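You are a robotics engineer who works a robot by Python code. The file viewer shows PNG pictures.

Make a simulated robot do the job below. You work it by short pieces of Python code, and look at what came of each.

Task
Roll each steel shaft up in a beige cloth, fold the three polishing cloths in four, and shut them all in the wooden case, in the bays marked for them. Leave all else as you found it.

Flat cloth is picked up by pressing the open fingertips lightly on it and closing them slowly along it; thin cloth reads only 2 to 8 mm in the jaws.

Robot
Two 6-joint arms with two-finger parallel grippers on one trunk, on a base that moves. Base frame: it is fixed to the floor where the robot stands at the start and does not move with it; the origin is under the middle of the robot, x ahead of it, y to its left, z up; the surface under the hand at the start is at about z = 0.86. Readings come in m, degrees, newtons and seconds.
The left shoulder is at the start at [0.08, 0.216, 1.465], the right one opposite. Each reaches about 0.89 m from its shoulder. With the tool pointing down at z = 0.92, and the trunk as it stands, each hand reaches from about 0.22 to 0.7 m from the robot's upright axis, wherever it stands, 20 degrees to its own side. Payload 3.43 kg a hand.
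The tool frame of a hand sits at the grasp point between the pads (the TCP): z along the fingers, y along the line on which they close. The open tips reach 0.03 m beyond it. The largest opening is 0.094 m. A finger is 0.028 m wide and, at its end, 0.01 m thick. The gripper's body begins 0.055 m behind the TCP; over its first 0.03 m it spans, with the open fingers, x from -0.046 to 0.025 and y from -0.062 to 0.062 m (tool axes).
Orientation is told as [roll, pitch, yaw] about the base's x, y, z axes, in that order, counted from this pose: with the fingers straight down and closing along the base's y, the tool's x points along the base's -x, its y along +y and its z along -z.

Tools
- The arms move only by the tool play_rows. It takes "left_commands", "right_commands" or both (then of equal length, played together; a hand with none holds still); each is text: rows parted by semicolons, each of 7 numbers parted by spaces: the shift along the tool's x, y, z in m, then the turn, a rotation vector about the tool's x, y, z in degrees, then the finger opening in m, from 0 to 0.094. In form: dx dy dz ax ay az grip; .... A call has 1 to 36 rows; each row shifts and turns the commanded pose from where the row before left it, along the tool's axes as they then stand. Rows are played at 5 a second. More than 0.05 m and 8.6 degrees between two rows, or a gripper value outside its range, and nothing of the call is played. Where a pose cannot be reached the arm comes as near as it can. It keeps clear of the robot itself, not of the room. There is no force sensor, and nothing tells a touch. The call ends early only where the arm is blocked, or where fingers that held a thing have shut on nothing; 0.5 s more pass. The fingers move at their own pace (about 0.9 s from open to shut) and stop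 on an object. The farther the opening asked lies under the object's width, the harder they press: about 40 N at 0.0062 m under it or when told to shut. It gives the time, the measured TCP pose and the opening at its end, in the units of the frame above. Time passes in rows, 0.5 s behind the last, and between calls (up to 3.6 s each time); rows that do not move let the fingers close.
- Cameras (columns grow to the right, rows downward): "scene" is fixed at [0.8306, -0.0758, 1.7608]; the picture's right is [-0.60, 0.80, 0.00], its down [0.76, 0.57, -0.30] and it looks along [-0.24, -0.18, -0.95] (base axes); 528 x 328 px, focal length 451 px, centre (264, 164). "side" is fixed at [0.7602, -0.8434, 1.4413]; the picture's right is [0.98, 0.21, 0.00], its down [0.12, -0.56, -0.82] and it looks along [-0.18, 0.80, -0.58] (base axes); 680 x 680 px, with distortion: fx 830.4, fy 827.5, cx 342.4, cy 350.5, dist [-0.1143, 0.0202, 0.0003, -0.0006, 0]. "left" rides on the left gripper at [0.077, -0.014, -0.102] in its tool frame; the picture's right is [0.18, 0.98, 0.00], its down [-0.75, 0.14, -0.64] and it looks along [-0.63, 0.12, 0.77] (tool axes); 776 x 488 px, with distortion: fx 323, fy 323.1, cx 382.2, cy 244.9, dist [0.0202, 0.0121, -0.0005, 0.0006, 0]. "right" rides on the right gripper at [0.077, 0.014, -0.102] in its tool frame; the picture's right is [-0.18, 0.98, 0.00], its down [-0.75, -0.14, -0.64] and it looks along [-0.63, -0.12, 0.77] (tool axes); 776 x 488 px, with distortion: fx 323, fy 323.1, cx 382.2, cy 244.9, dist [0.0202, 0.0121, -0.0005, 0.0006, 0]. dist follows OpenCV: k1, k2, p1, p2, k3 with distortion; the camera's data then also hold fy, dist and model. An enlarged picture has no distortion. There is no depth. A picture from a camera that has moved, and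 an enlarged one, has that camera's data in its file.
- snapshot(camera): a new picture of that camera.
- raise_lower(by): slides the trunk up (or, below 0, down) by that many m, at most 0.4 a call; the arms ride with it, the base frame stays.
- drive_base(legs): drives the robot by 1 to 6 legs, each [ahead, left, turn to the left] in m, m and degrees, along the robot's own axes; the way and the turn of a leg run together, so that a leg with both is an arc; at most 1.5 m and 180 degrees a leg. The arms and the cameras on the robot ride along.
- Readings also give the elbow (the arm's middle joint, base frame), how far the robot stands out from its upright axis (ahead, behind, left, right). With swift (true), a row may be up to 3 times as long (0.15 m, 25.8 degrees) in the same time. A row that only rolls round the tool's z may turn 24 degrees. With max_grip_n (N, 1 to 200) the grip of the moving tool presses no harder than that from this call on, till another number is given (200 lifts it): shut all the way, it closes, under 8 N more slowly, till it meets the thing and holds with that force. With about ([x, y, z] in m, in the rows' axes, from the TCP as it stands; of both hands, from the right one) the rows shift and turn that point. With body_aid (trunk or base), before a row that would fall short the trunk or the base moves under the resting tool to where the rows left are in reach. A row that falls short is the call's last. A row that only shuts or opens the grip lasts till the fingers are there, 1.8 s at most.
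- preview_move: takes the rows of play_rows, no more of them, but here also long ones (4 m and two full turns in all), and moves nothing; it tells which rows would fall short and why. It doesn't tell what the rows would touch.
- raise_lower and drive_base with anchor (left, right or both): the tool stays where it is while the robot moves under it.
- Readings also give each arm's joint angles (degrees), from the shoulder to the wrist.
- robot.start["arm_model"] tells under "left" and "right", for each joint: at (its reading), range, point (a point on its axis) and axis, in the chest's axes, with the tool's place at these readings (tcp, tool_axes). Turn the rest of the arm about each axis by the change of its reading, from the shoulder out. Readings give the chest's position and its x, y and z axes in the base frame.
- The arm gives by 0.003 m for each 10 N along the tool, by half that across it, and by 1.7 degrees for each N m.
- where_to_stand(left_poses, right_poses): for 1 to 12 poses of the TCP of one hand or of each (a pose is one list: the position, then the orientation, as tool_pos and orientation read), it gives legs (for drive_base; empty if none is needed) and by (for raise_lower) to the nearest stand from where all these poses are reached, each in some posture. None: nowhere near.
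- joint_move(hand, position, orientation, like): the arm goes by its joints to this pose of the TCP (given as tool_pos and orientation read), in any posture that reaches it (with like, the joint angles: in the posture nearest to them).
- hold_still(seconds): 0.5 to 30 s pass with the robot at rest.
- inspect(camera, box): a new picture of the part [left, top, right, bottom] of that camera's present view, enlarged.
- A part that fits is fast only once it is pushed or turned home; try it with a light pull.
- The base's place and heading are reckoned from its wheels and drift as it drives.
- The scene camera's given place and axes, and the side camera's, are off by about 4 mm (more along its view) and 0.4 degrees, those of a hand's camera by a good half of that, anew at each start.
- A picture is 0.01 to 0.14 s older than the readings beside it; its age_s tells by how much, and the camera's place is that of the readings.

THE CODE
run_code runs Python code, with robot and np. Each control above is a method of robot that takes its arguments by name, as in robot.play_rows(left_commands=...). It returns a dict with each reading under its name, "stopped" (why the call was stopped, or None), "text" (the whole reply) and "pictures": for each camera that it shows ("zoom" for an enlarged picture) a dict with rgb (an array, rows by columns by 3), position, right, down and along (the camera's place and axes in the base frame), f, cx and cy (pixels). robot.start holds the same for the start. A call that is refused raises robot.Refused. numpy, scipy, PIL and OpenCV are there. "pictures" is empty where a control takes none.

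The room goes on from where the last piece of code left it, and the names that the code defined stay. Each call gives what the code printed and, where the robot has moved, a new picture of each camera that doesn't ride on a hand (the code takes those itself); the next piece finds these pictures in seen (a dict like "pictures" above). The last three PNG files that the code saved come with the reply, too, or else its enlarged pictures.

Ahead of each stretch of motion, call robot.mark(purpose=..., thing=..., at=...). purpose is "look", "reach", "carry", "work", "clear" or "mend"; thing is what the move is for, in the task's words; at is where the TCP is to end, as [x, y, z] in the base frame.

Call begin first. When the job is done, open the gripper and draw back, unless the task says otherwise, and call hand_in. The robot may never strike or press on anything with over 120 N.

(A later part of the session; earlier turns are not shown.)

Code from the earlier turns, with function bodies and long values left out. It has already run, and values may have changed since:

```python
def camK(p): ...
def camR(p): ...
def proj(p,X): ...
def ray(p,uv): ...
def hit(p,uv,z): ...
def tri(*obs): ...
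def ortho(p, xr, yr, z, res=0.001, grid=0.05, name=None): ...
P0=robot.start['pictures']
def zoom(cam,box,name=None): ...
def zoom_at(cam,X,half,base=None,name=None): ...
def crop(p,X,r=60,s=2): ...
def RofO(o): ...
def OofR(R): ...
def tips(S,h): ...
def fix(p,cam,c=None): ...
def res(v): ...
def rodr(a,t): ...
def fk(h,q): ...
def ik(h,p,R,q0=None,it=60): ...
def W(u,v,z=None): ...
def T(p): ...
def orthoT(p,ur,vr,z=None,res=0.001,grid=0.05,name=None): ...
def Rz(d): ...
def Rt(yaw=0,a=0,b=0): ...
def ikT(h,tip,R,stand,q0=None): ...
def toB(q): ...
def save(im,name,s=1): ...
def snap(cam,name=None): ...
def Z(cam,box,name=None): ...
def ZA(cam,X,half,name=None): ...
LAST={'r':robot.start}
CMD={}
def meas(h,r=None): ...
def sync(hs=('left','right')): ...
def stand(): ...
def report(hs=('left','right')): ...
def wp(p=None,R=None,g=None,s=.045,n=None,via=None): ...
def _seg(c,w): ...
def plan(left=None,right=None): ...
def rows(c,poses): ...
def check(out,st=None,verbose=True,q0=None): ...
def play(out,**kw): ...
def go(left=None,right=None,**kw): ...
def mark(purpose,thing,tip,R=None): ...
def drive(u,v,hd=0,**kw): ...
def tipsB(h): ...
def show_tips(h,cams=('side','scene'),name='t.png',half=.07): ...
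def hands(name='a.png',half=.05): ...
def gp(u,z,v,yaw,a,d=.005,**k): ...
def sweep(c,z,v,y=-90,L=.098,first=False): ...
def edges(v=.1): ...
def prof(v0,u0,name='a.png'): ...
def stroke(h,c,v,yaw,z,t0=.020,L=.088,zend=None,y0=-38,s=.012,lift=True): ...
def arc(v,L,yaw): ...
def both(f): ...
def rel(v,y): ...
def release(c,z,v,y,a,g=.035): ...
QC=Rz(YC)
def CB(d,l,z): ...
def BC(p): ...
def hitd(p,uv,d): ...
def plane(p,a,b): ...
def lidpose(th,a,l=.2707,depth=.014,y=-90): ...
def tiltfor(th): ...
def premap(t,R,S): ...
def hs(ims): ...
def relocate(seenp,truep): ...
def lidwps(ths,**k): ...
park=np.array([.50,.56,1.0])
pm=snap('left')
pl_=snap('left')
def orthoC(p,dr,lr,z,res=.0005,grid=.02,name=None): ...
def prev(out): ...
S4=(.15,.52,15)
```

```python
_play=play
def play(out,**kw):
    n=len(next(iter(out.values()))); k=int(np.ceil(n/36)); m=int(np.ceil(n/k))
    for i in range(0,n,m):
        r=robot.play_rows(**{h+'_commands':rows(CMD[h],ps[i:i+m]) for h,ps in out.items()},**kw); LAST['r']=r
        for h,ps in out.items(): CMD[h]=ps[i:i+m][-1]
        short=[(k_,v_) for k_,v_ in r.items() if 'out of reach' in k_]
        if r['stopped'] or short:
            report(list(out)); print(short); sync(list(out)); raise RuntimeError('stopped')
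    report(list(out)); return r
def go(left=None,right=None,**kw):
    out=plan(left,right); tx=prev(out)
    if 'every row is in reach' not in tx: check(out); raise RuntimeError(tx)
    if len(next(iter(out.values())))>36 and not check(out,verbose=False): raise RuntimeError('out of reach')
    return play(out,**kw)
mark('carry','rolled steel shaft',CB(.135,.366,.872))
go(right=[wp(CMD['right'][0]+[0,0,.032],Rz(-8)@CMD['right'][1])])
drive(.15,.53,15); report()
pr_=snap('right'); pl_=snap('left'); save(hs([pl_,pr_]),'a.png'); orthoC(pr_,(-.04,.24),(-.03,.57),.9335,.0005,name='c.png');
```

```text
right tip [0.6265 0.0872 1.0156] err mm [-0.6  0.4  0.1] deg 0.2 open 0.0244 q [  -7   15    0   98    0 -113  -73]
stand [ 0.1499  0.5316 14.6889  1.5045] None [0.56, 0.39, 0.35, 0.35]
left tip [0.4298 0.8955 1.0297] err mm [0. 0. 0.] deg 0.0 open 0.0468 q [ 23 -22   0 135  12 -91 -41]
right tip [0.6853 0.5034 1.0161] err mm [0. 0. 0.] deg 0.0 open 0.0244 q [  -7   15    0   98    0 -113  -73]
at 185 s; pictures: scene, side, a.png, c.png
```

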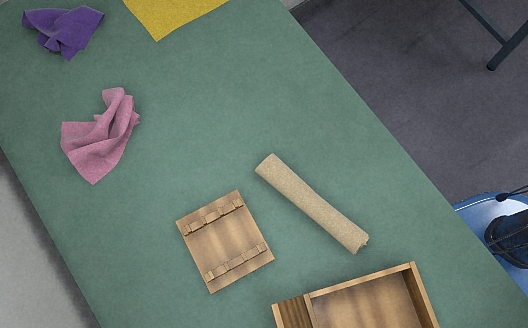

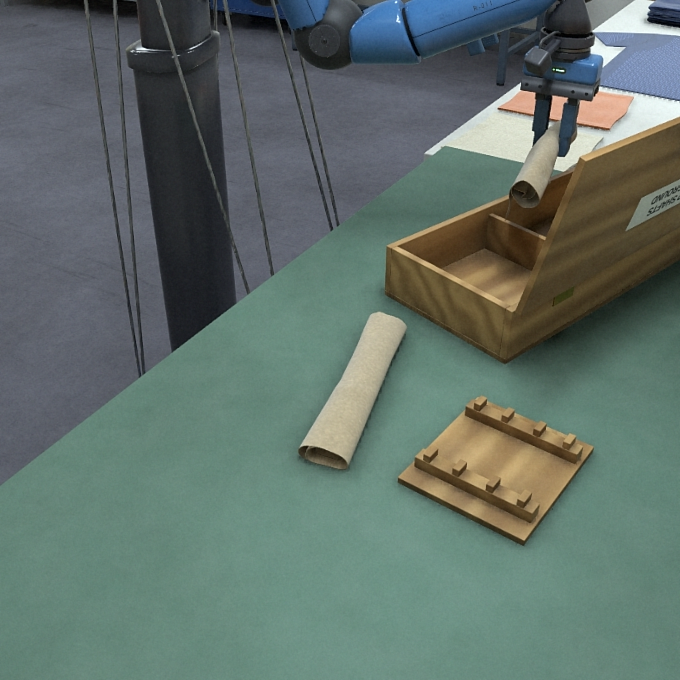

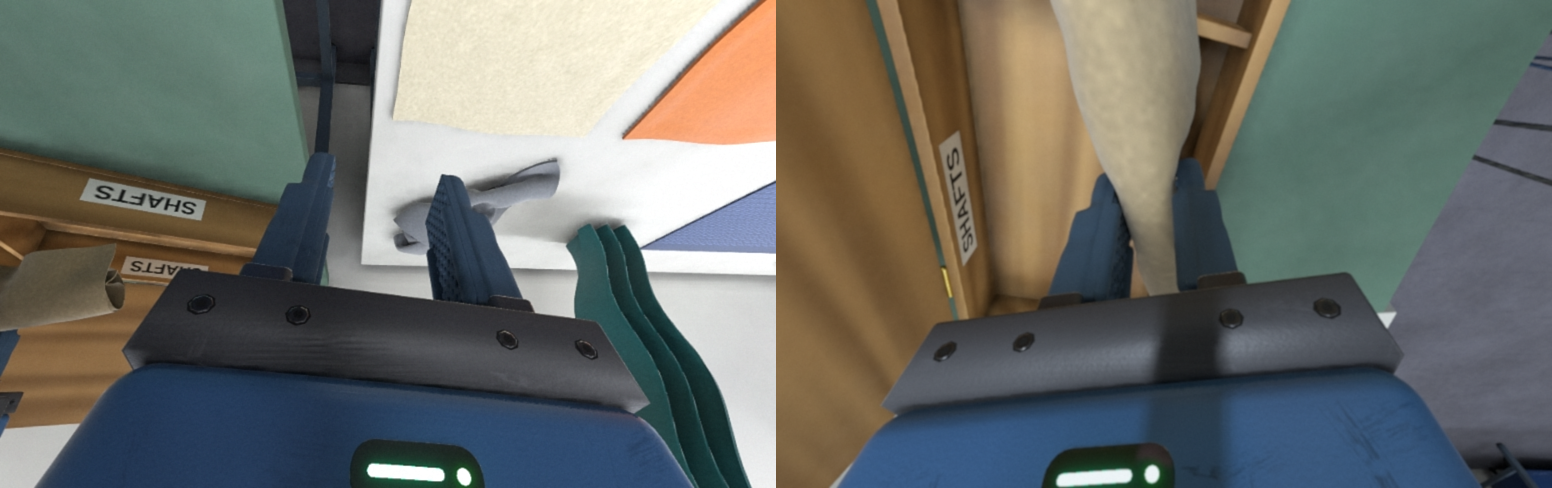

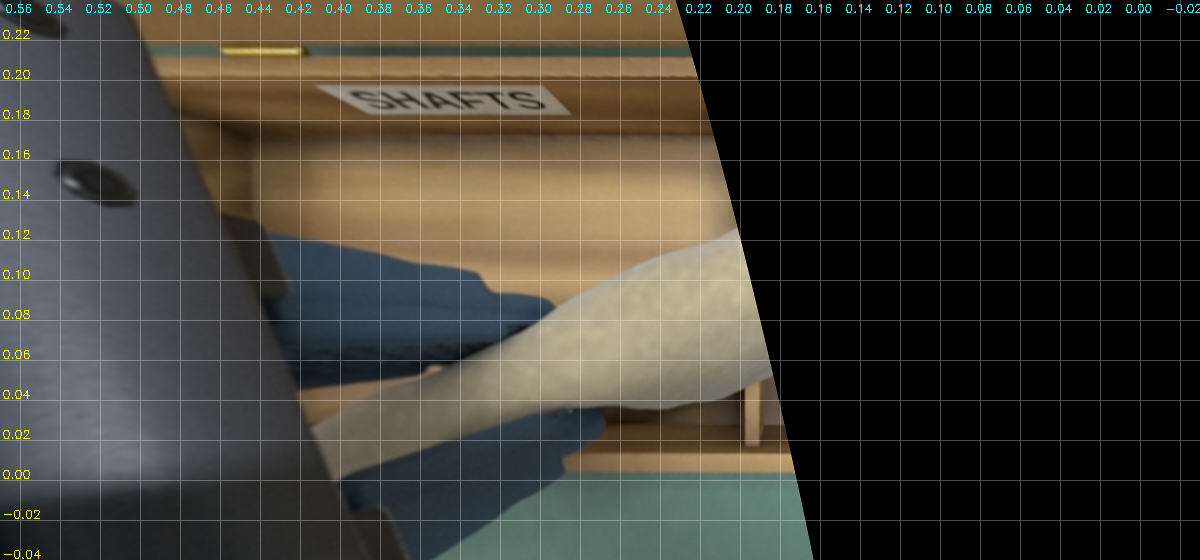

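```python
relocate([CB(.003,.298,0)],[CB(0,.3,0)])
Rr=lambda a: QC@Rt(90,a)
go(right=[wp(CB(.168,.369,.945),Rr(13),s=.03,via=[CB(.13,.369,1.015)]),wp(CB(.162,.369,.915),Rr(12),s=.015)])
a=snap('right')
go(right=[wp(CB(.130,.369,.876),Rr(6),s=.008,via=[CB(.15,.369,.89)])])
b=snap('right'); save(hs([a,b]),'a.png'); ZA('left',CB(.12,.42,.9),.12,'b.png');
```

```text
turn 0.0 shift [ 0.0022 -0.0029] resid mm [[0.0, 0.0]]
right tip [0.8209 0.5751 0.9162] err mm [ 0.3 -1.9  1.2] deg 0.3 open 0.0245 q [-12  36   0  44  -9 -72 -42]
right tip [0.7904 0.5859 0.8774] err mm [ 0.  -1.6  1.4] deg 0.1 open 0.0245 q [-13  40   0  32  -5 -67 -42]
at 190 s; pictures: scene, side, a.png, b.png
```

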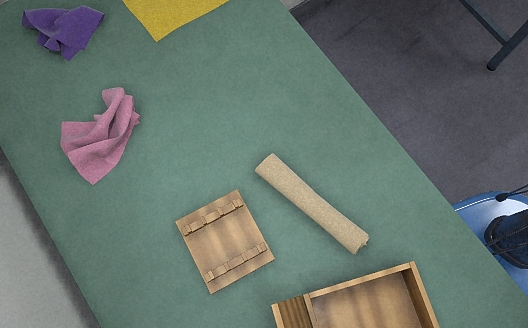

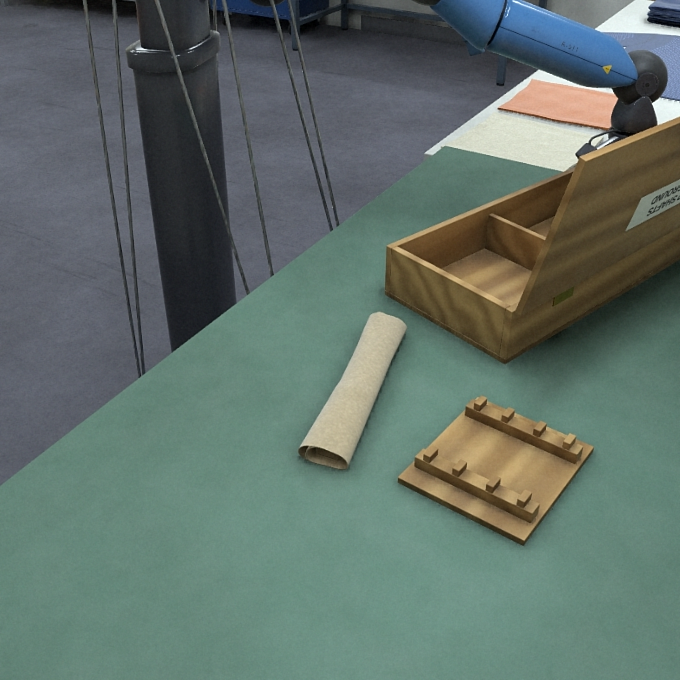

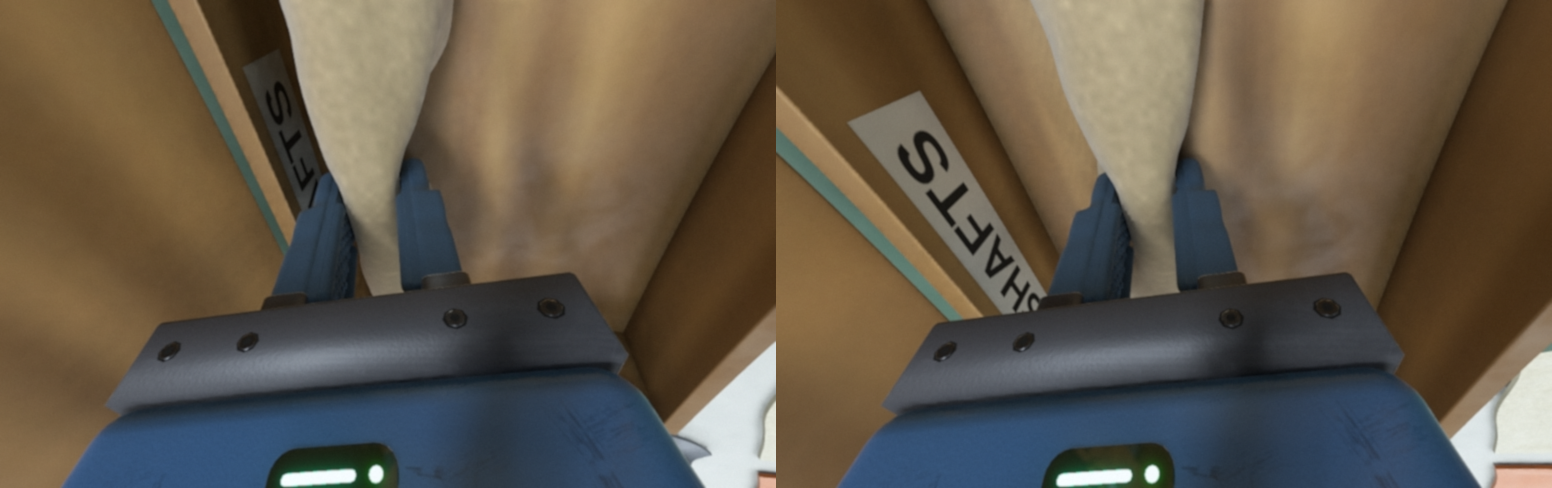

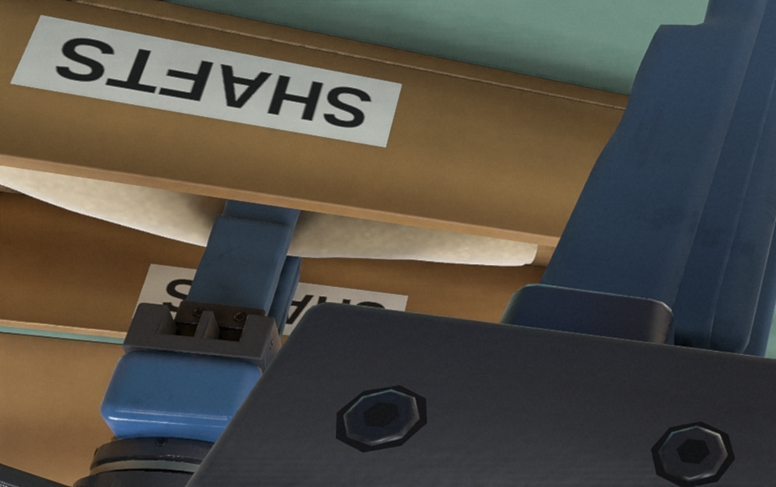

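```python
go(right=[wp(CB(.129,.369,.8705),s=.006)])
mark('clear','rolled steel shaft',CB(.10,.35,.97))
go(right=[wp(CB(.129,.369,.873),g=.042,n=2),wp(CB(.125,.369,.91),s=.02),wp(CB(.10,.35,.97),Rr(5),.06)])
p=snap('right','a.png'); orthoC(p,(-.02,.22),(.18,.56),.88,.0004,name='c.png'); ZA('left',CB(.12,.42,.9),.12,'b.png');
```

```text
right tip [0.7896 0.5862 0.8737] err mm [ 0.2 -1.6  3.2] deg 0.2 open 0.0245 q [-13  40   0  30  -5 -66 -42]
right tip [0.7556 0.5767 0.9709] err mm [-0.2 -2.6  0.9] deg 0.1 open 0.0595 q [-13  27   0  71  -4 -94 -44]
at 193 s; pictures: scene, side, a.png, c.png, b.png
```

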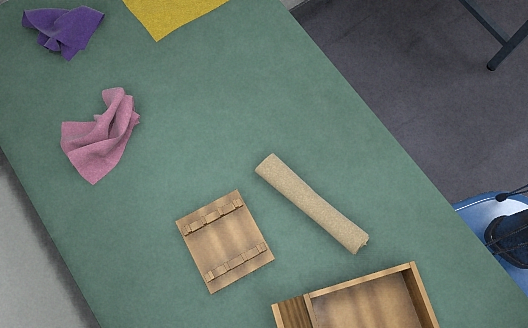

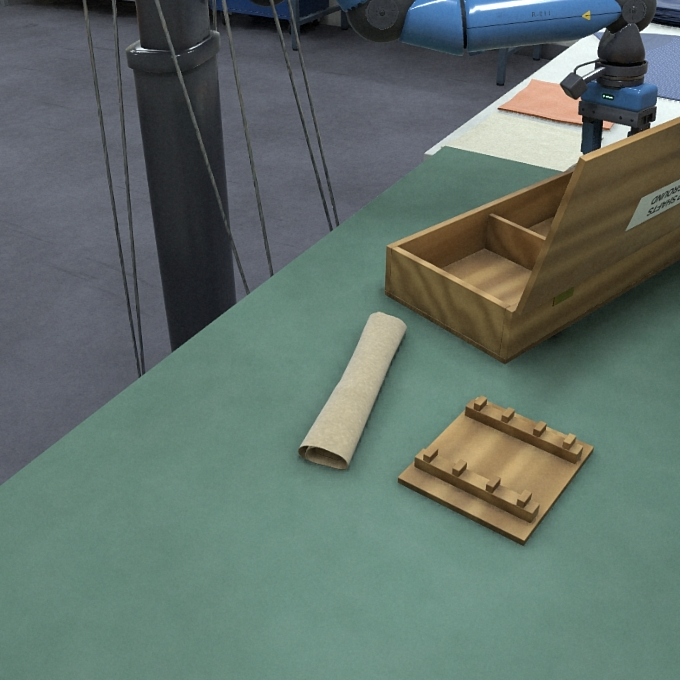

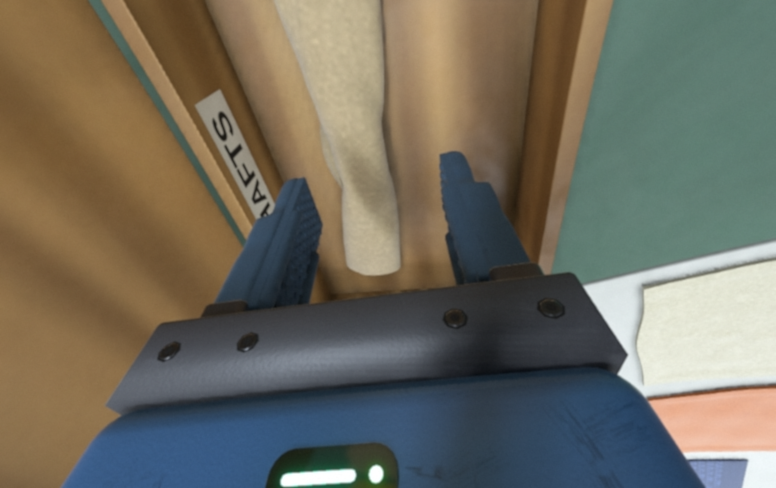

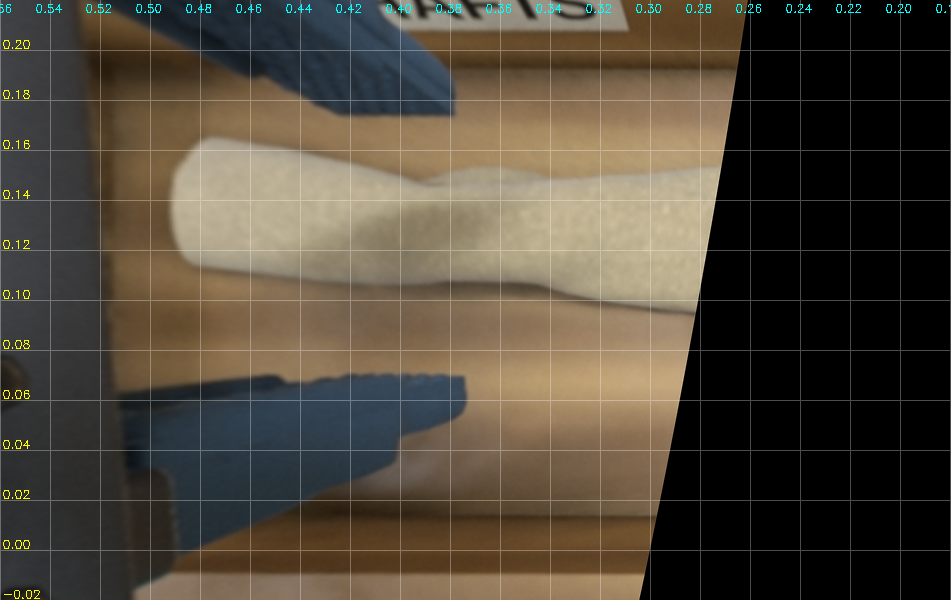

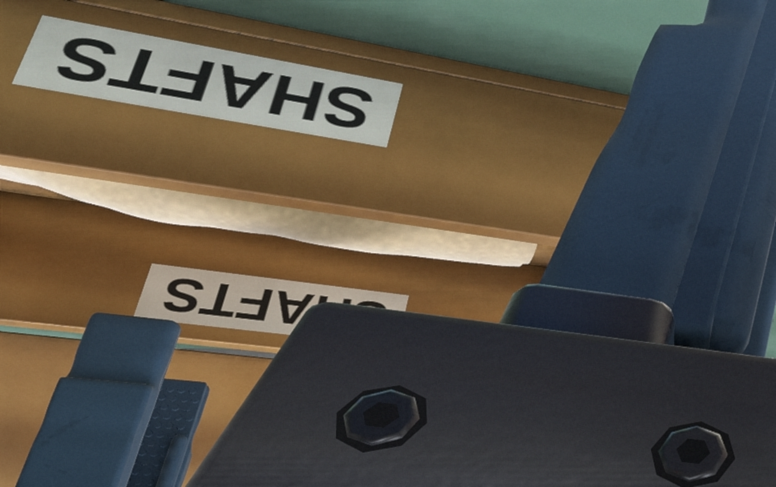

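```python
sync()
ortho(ZA('scene',[.62,.08,.87],.16),(.54,.70),(-.07,.23),.872,.0003,.01,name='b.png')
RA=Rt(103); gA=np.array([.628,.080,.8638])
mark('reach','rolled steel shaft',gA)
go(right=[wp(CB(.08,.2,.975),QC@Rt(98,3))])
p=snap('right'); orthoC(p,(-.02,.22),(.12,.50),.88,.0004,name='c.png')
go(right=[wp(gA+[0,0,.04],RA,.074,via=[[.66,.2,.98],gA+[0,0,.10]])])
ortho(snap('right'),(.54,.70),(-.07,.23),.872,.0003,.01,name='a.png');
```

```text
right tip [0.6879 0.4439 0.9739] err mm [-0.1 -0.  -1.1] deg 0.4 open 0.0595 q [   0    9    0   97   -2 -104  -64]
right tip [0.6277 0.0799 0.9014] err mm [-0.3 -0.1 -2.4] deg 0.5 open 0.0725 q [  52   13    0   79    0  -93 -140]
at 196 s; pictures: scene, side, b.png, c.png, a.png
```

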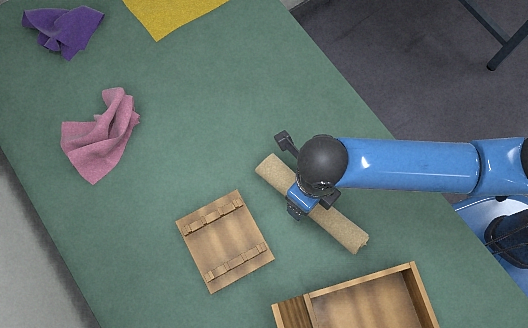

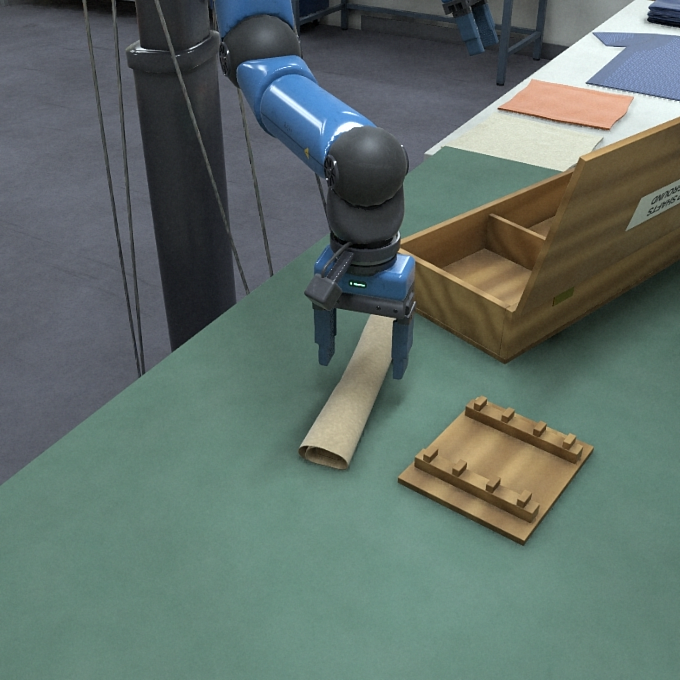

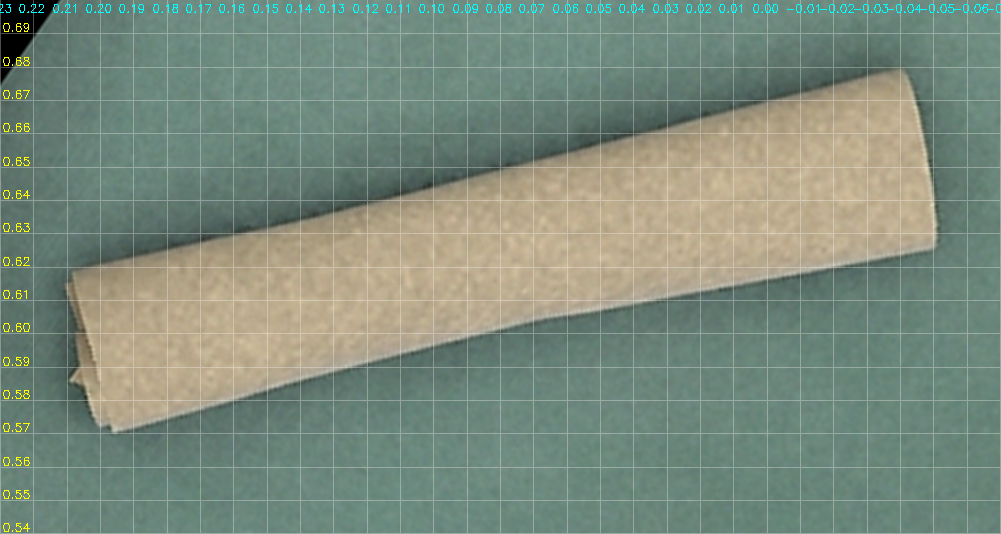

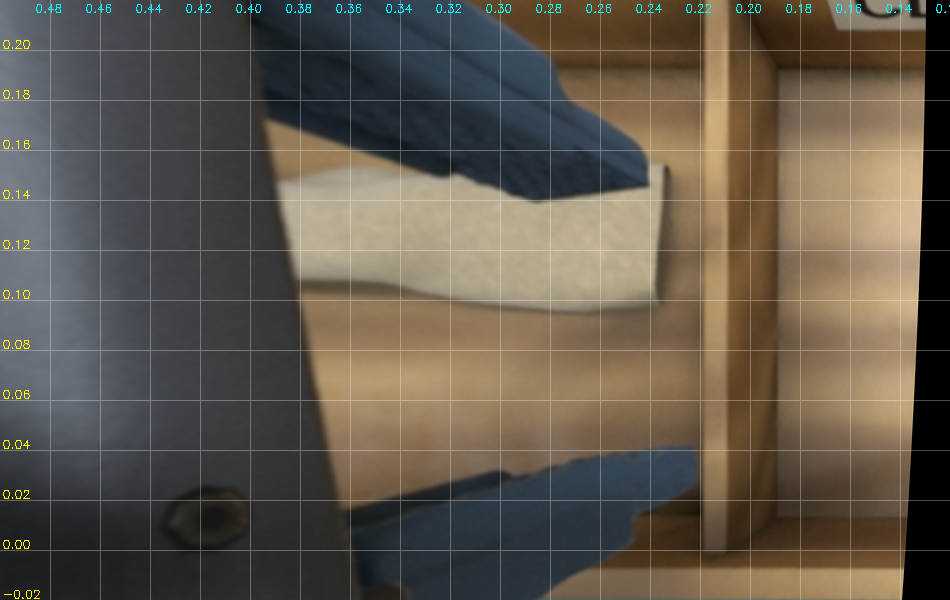

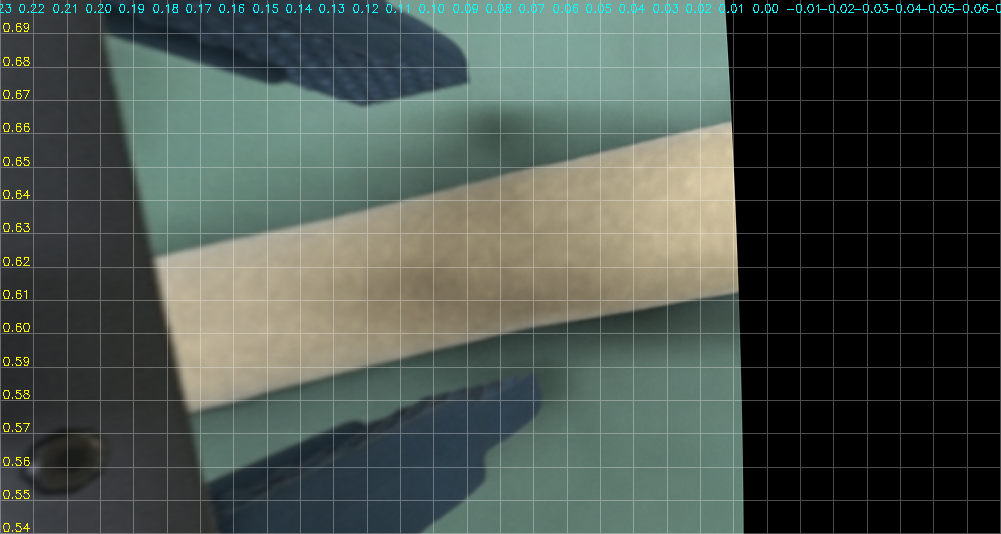

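```python
sync()
gA=np.array([.629,.079,.8638])
go(right=[wp(gA,RA,s=.013),wp(g=0.,n=5),wp()],max_grip_n=30)
assert .022<LAST['r']['right_opening']<.034
mark('carry','rolled steel shaft',CB(.052,.368,.872))
go(right=[wp([.625,.085,1.0],s=.03)])
ZA('side',[.625,.085,.97],.16,'b.png');
```

```text
right tip [0.6291 0.0791 0.8641] err mm [0.1 0.1 0.3] deg 0.4 open 0.0251 q [  52   14    0   71    0  -85 -140]
right tip [0.6255 0.0862 1.0007] err mm [0.5 1.2 0.7] deg 0.4 open 0.0251 q [  51   13    0   97    0 -110 -140]
at 202 s; pictures: scene, side, b.png
```

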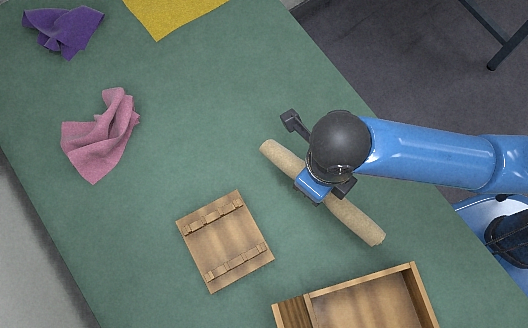

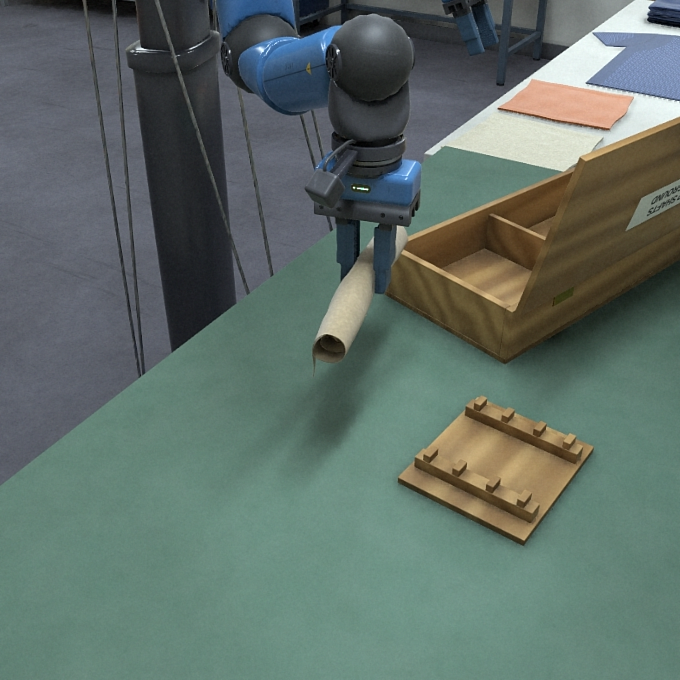

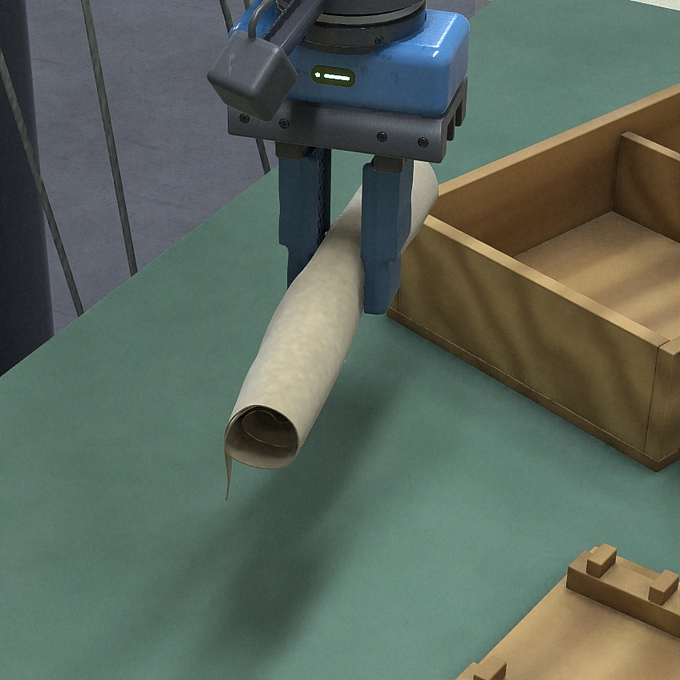

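```python
go(right=[wp(CB(.080,.368,.955),Rr(2),s=.04,via=[[.68,.35,1.01],CB(.08,.368,1.01)])])
p=snap('right'); orthoC(p,(-.02,.22),(.18,.56),.9335,.0004,name='c.png'); sync()
go(right=[wp(CB(.080,.368,.908),Rr(0),s=.016),wp(CB(.053,.368,.877),Rr(-4),s=.008,via=[CB(.067,.368,.889)])])
snap('right','a.png');
```

```text
right tip [0.7417 0.6039 0.952 ] err mm [-1.1  1.1 -3. ] deg 0.5 open 0.0251 q [-16  29   0  65  -2 -92 -41]
right tip [0.7175 0.6121 0.8777] err mm [0.3 0.6 0.7] deg 0.4 open 0.0251 q [-16  31   0  47   3 -80 -42]
at 208 s; pictures: scene, side, c.png, a.png
```

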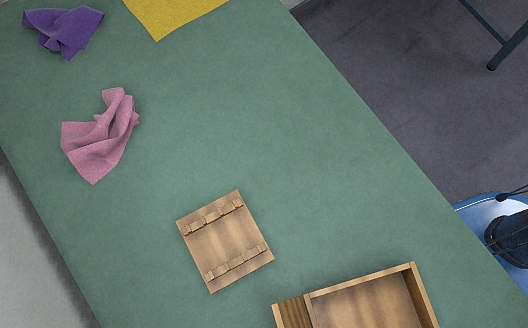

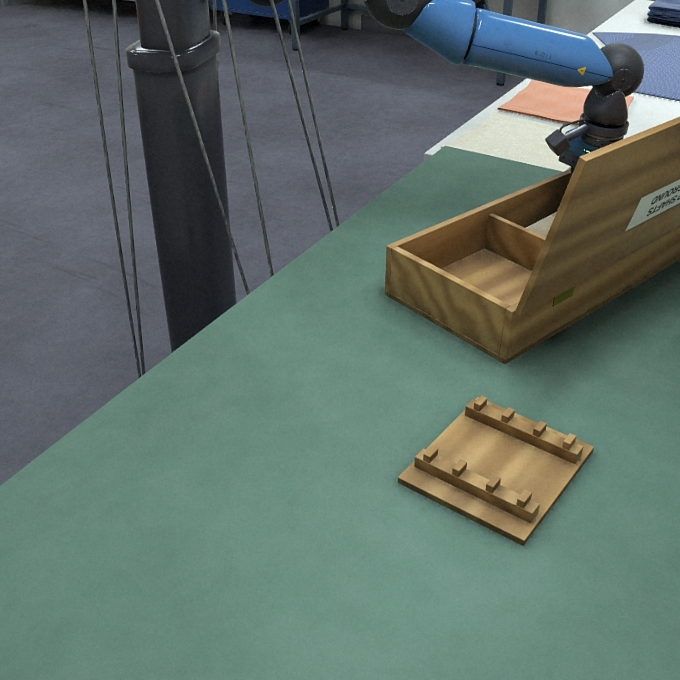

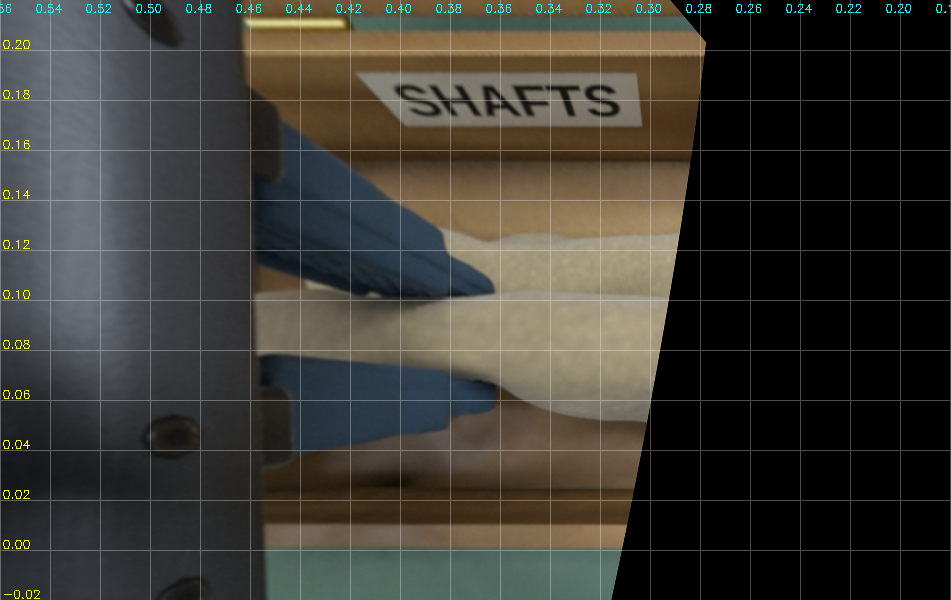

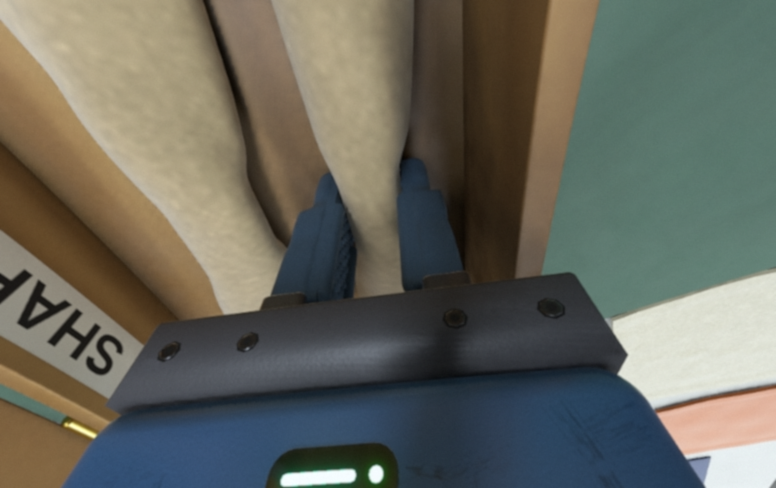

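```python
go(right=[wp(CB(.053,.368,.8718),s=.006)])
mark('clear','rolled steel shaft',CB(0,.25,.99))
go(right=[wp(CB(.055,.368,.874),g=.040,n=2),wp(CB(.057,.366,.91),s=.02),wp(CB(.055,.335,.975),Rr(3),.05)])
p=snap('right'); A1=orthoC(p,(-.02,.22),(.18,.56),.88,.0004)
go(right=[wp(CB(0.0,.22,.99),QC@Rt(75,8))])
p2=snap('right'); A2=orthoC(p2,(-.02,.22),(.18,.56),.88,.0004); save(np.vstack([A1,A2]),'a.png'); save(hs([p,p2]),'b.png')
```

```text
right tip [0.718  0.6121 0.8738] err mm [0.8 0.6 2. ] deg 0.5 open 0.0251 q [-16  32   0  45   3 -79 -42]
right tip [0.7085 0.58   0.975 ] err mm [0.2 0.3 0. ] deg 0.4 open 0.05 q [ -15   21    0   81   -2 -100  -42]
right tip [0.6187 0.4889 0.9907] err mm [-0.2  0.   0.7] deg 0.3 open 0.05 q [ -12    0    0  112   -6 -105  -31]
at 212 s; pictures: scene, side, a.png, b.png
```

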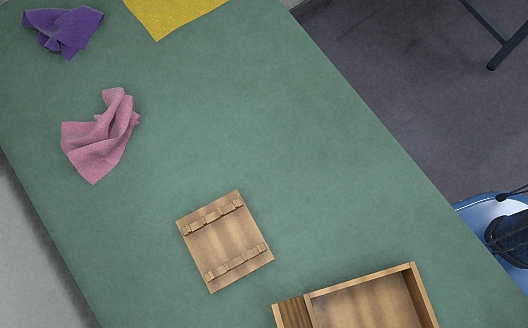

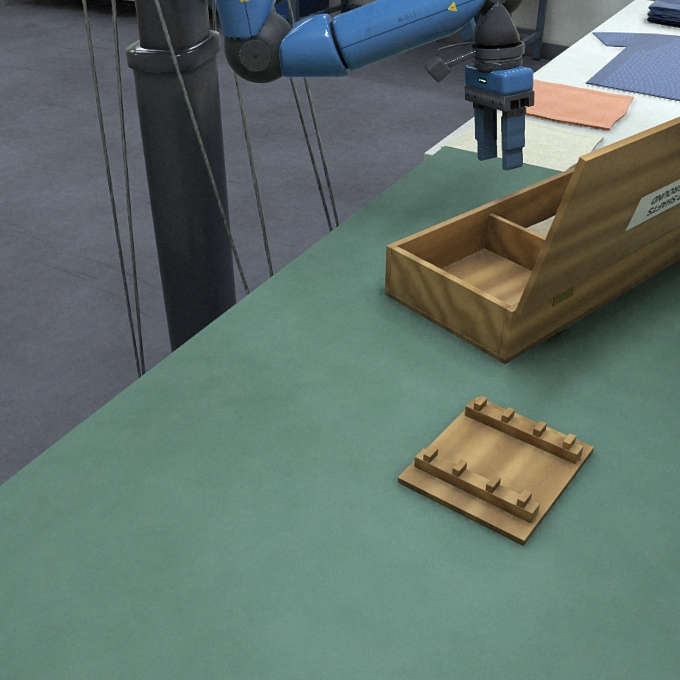

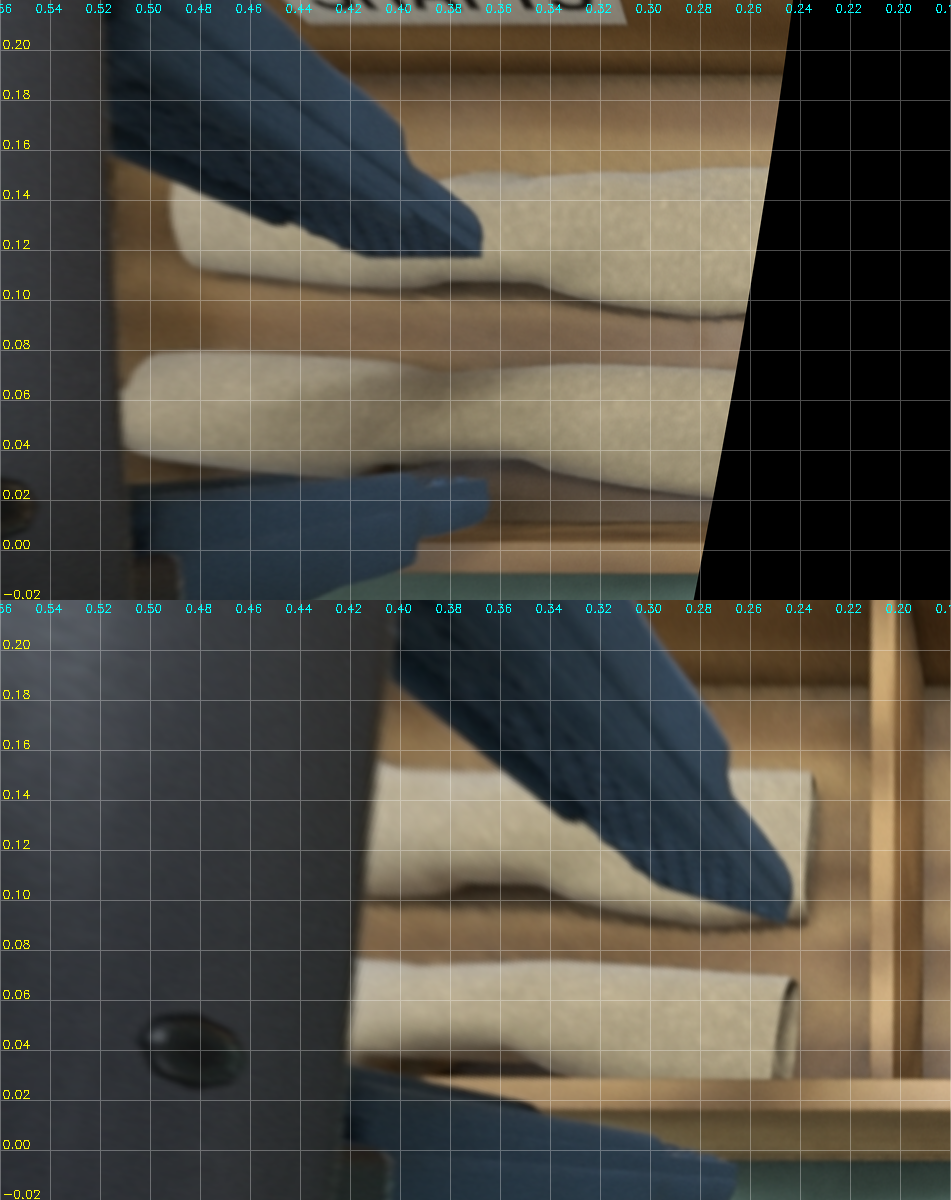

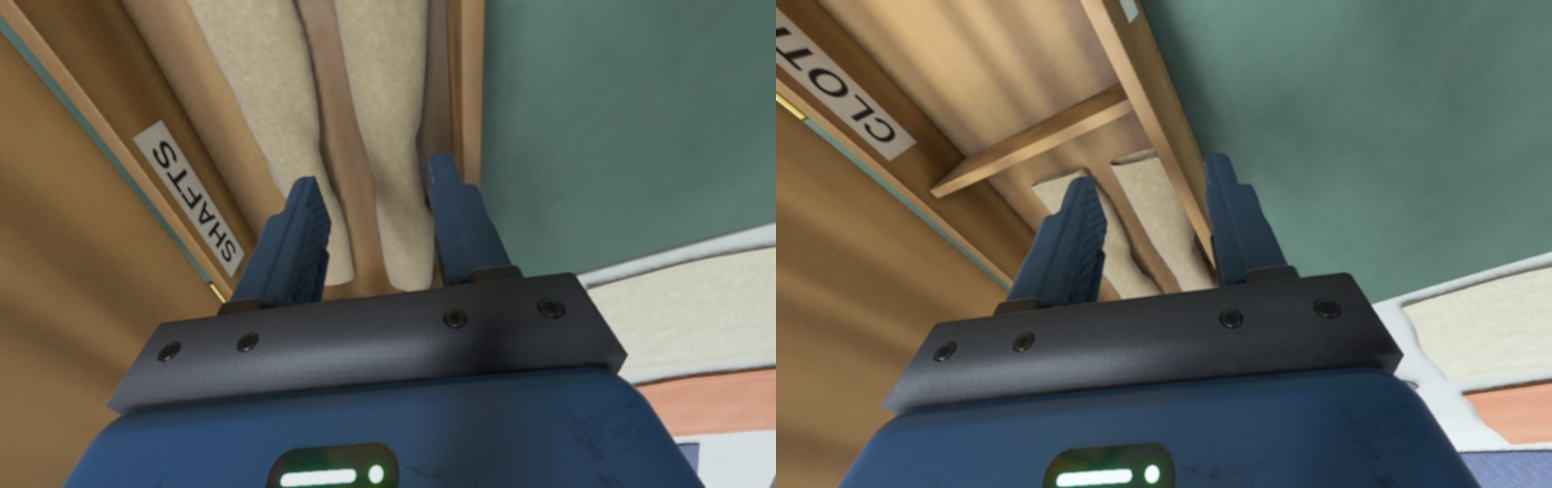

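```python
mark('reach','yellow polishing cloth',[.573,-.68,.99])
drive(.13,-.52,0); report()
pr_=snap('right'); pl_=snap('left'); sc=snap('scene'); save(hs([pl_,pr_]),'a.png')
save(np.vstack([ortho(p,(.36,1.0),(-.80,-.10),.861,.001) for p in(pr_,pl_)]),'b.png'); ortho(sc,(.36,1.0),(-.80,-.10),.861,.001,name='c.png');
```

```text
stand [ 0.1445 -0.4267  2.0516  1.5045] stopped in leg 1: the robot was blocked (the scanner: something stands in the base's way); the commanded pose is now the measured one [0.49, 0.41, 0.38, 0.34]
STOPPED stopped in leg 1: the robot was blocked (the scanner: something stands in the base's way); the commanded pose is now the measured one
left tip [ 0.4974 -0.1318  1.0306] err mm [0. 0. 0.] deg 0.0 open 0.0468 q [ 23 -22   0 135  12 -91 -41]
right tip [ 0.5952 -0.5705  0.9903] err mm [0. 0. 0.] deg 0.0 open 0.05 q [ -12    0    0  112   -6 -106  -31]
at 222 s; pictures: scene, side, a.png, b.png, c.png
```

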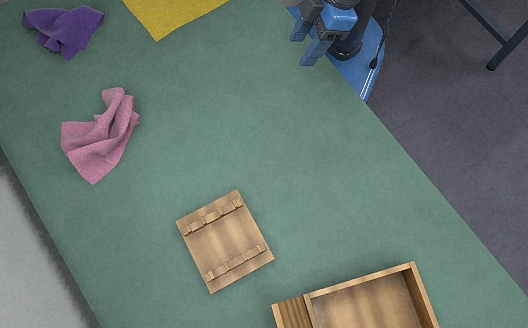

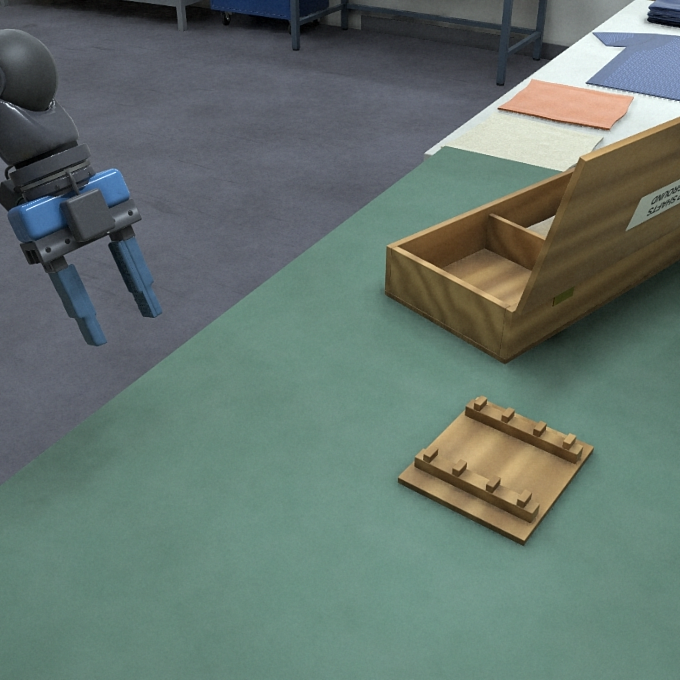

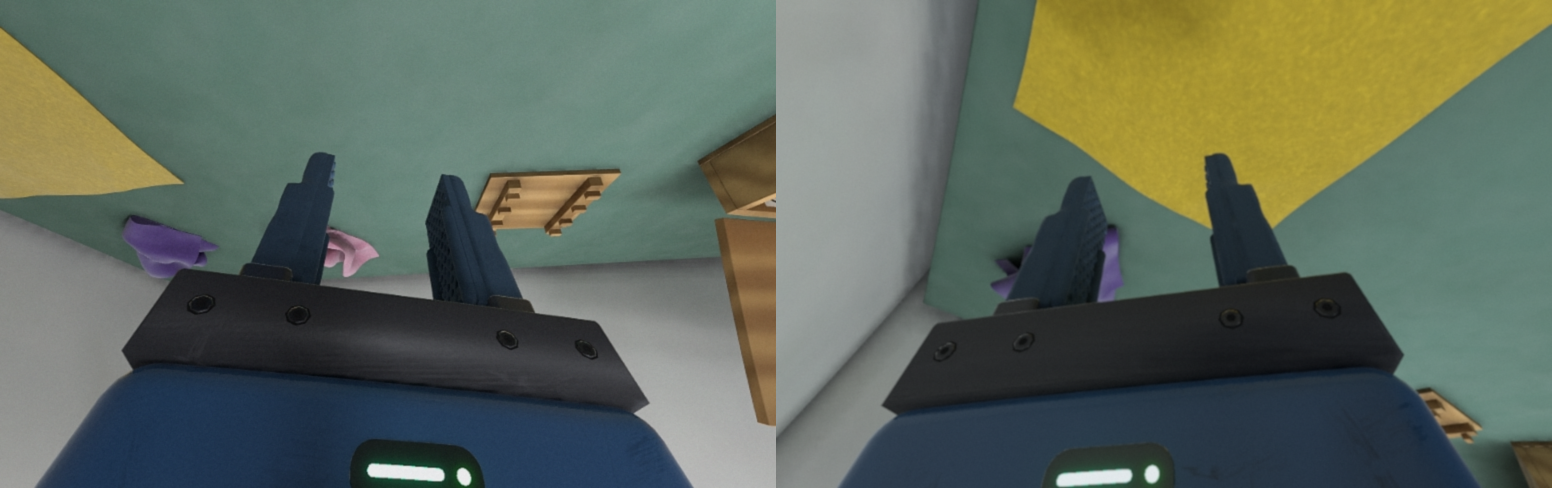

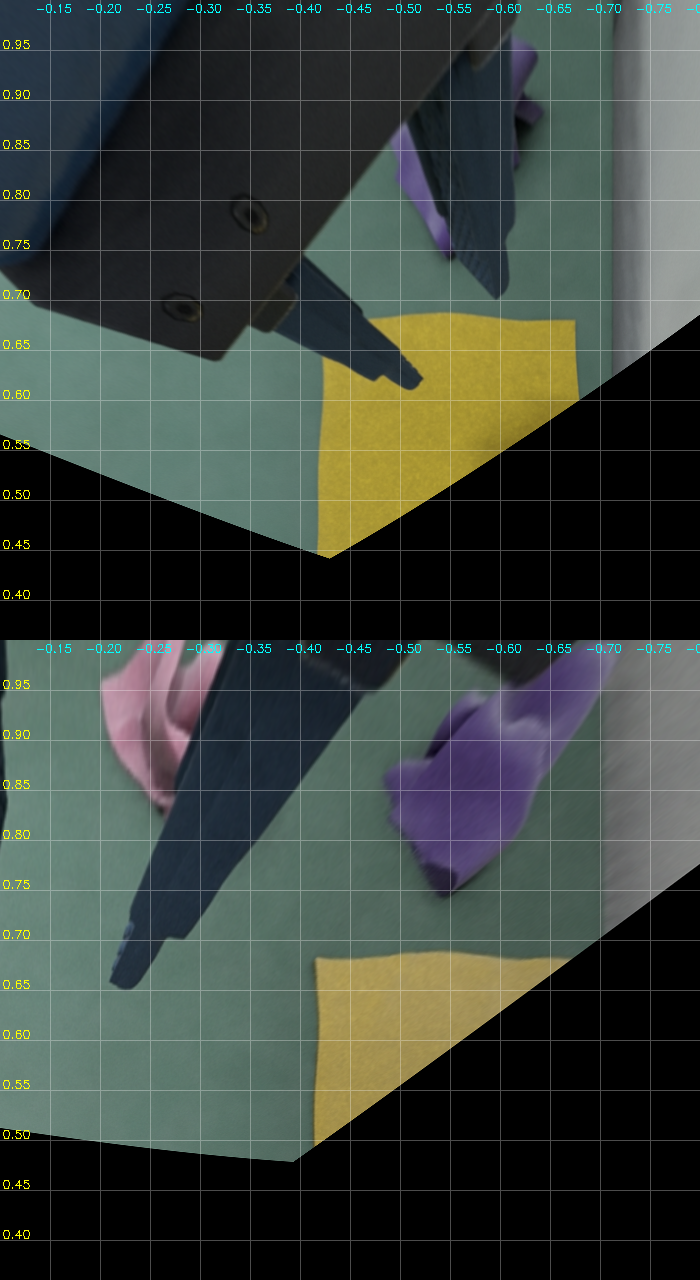

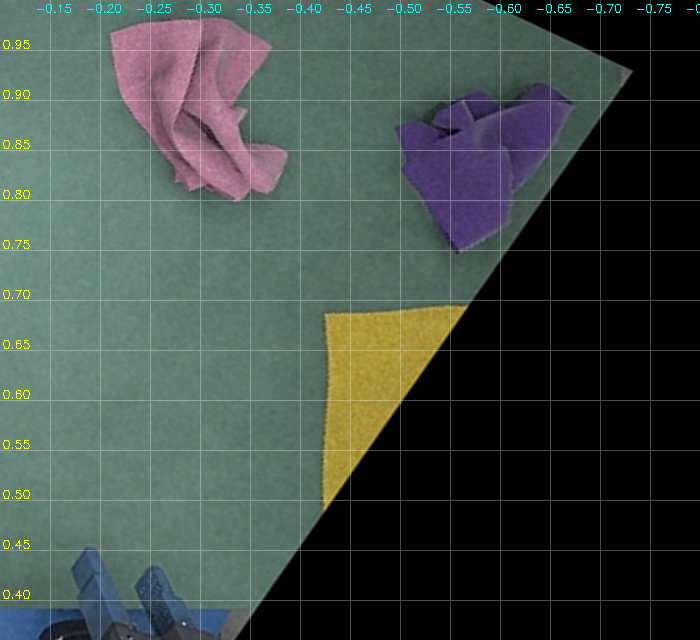

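```python
s0=toB(fix(P0['scene'],'scene'))
a=Z('scene',[260,0,350,56],'a.png'); 
print('wall foot',hit(s0,np.array([(872,35),(935,2)])/3,0), hit(s0,np.array([(872,35),(935,2)])/3,.08))
b=Z('right',[0,0,388,244],'b.png'); c=Z('left',[440,130,660,268],'c.png')
```

```text
wall foot [[-0.0206 -0.79   -0.    ]
 [-0.1348 -0.7824  0.    ]] [[ 0.0174 -0.7456  0.08  ]
 [-0.0916 -0.7384  0.08  ]]
at 222 s; pictures: a.png, b.png, c.png
```

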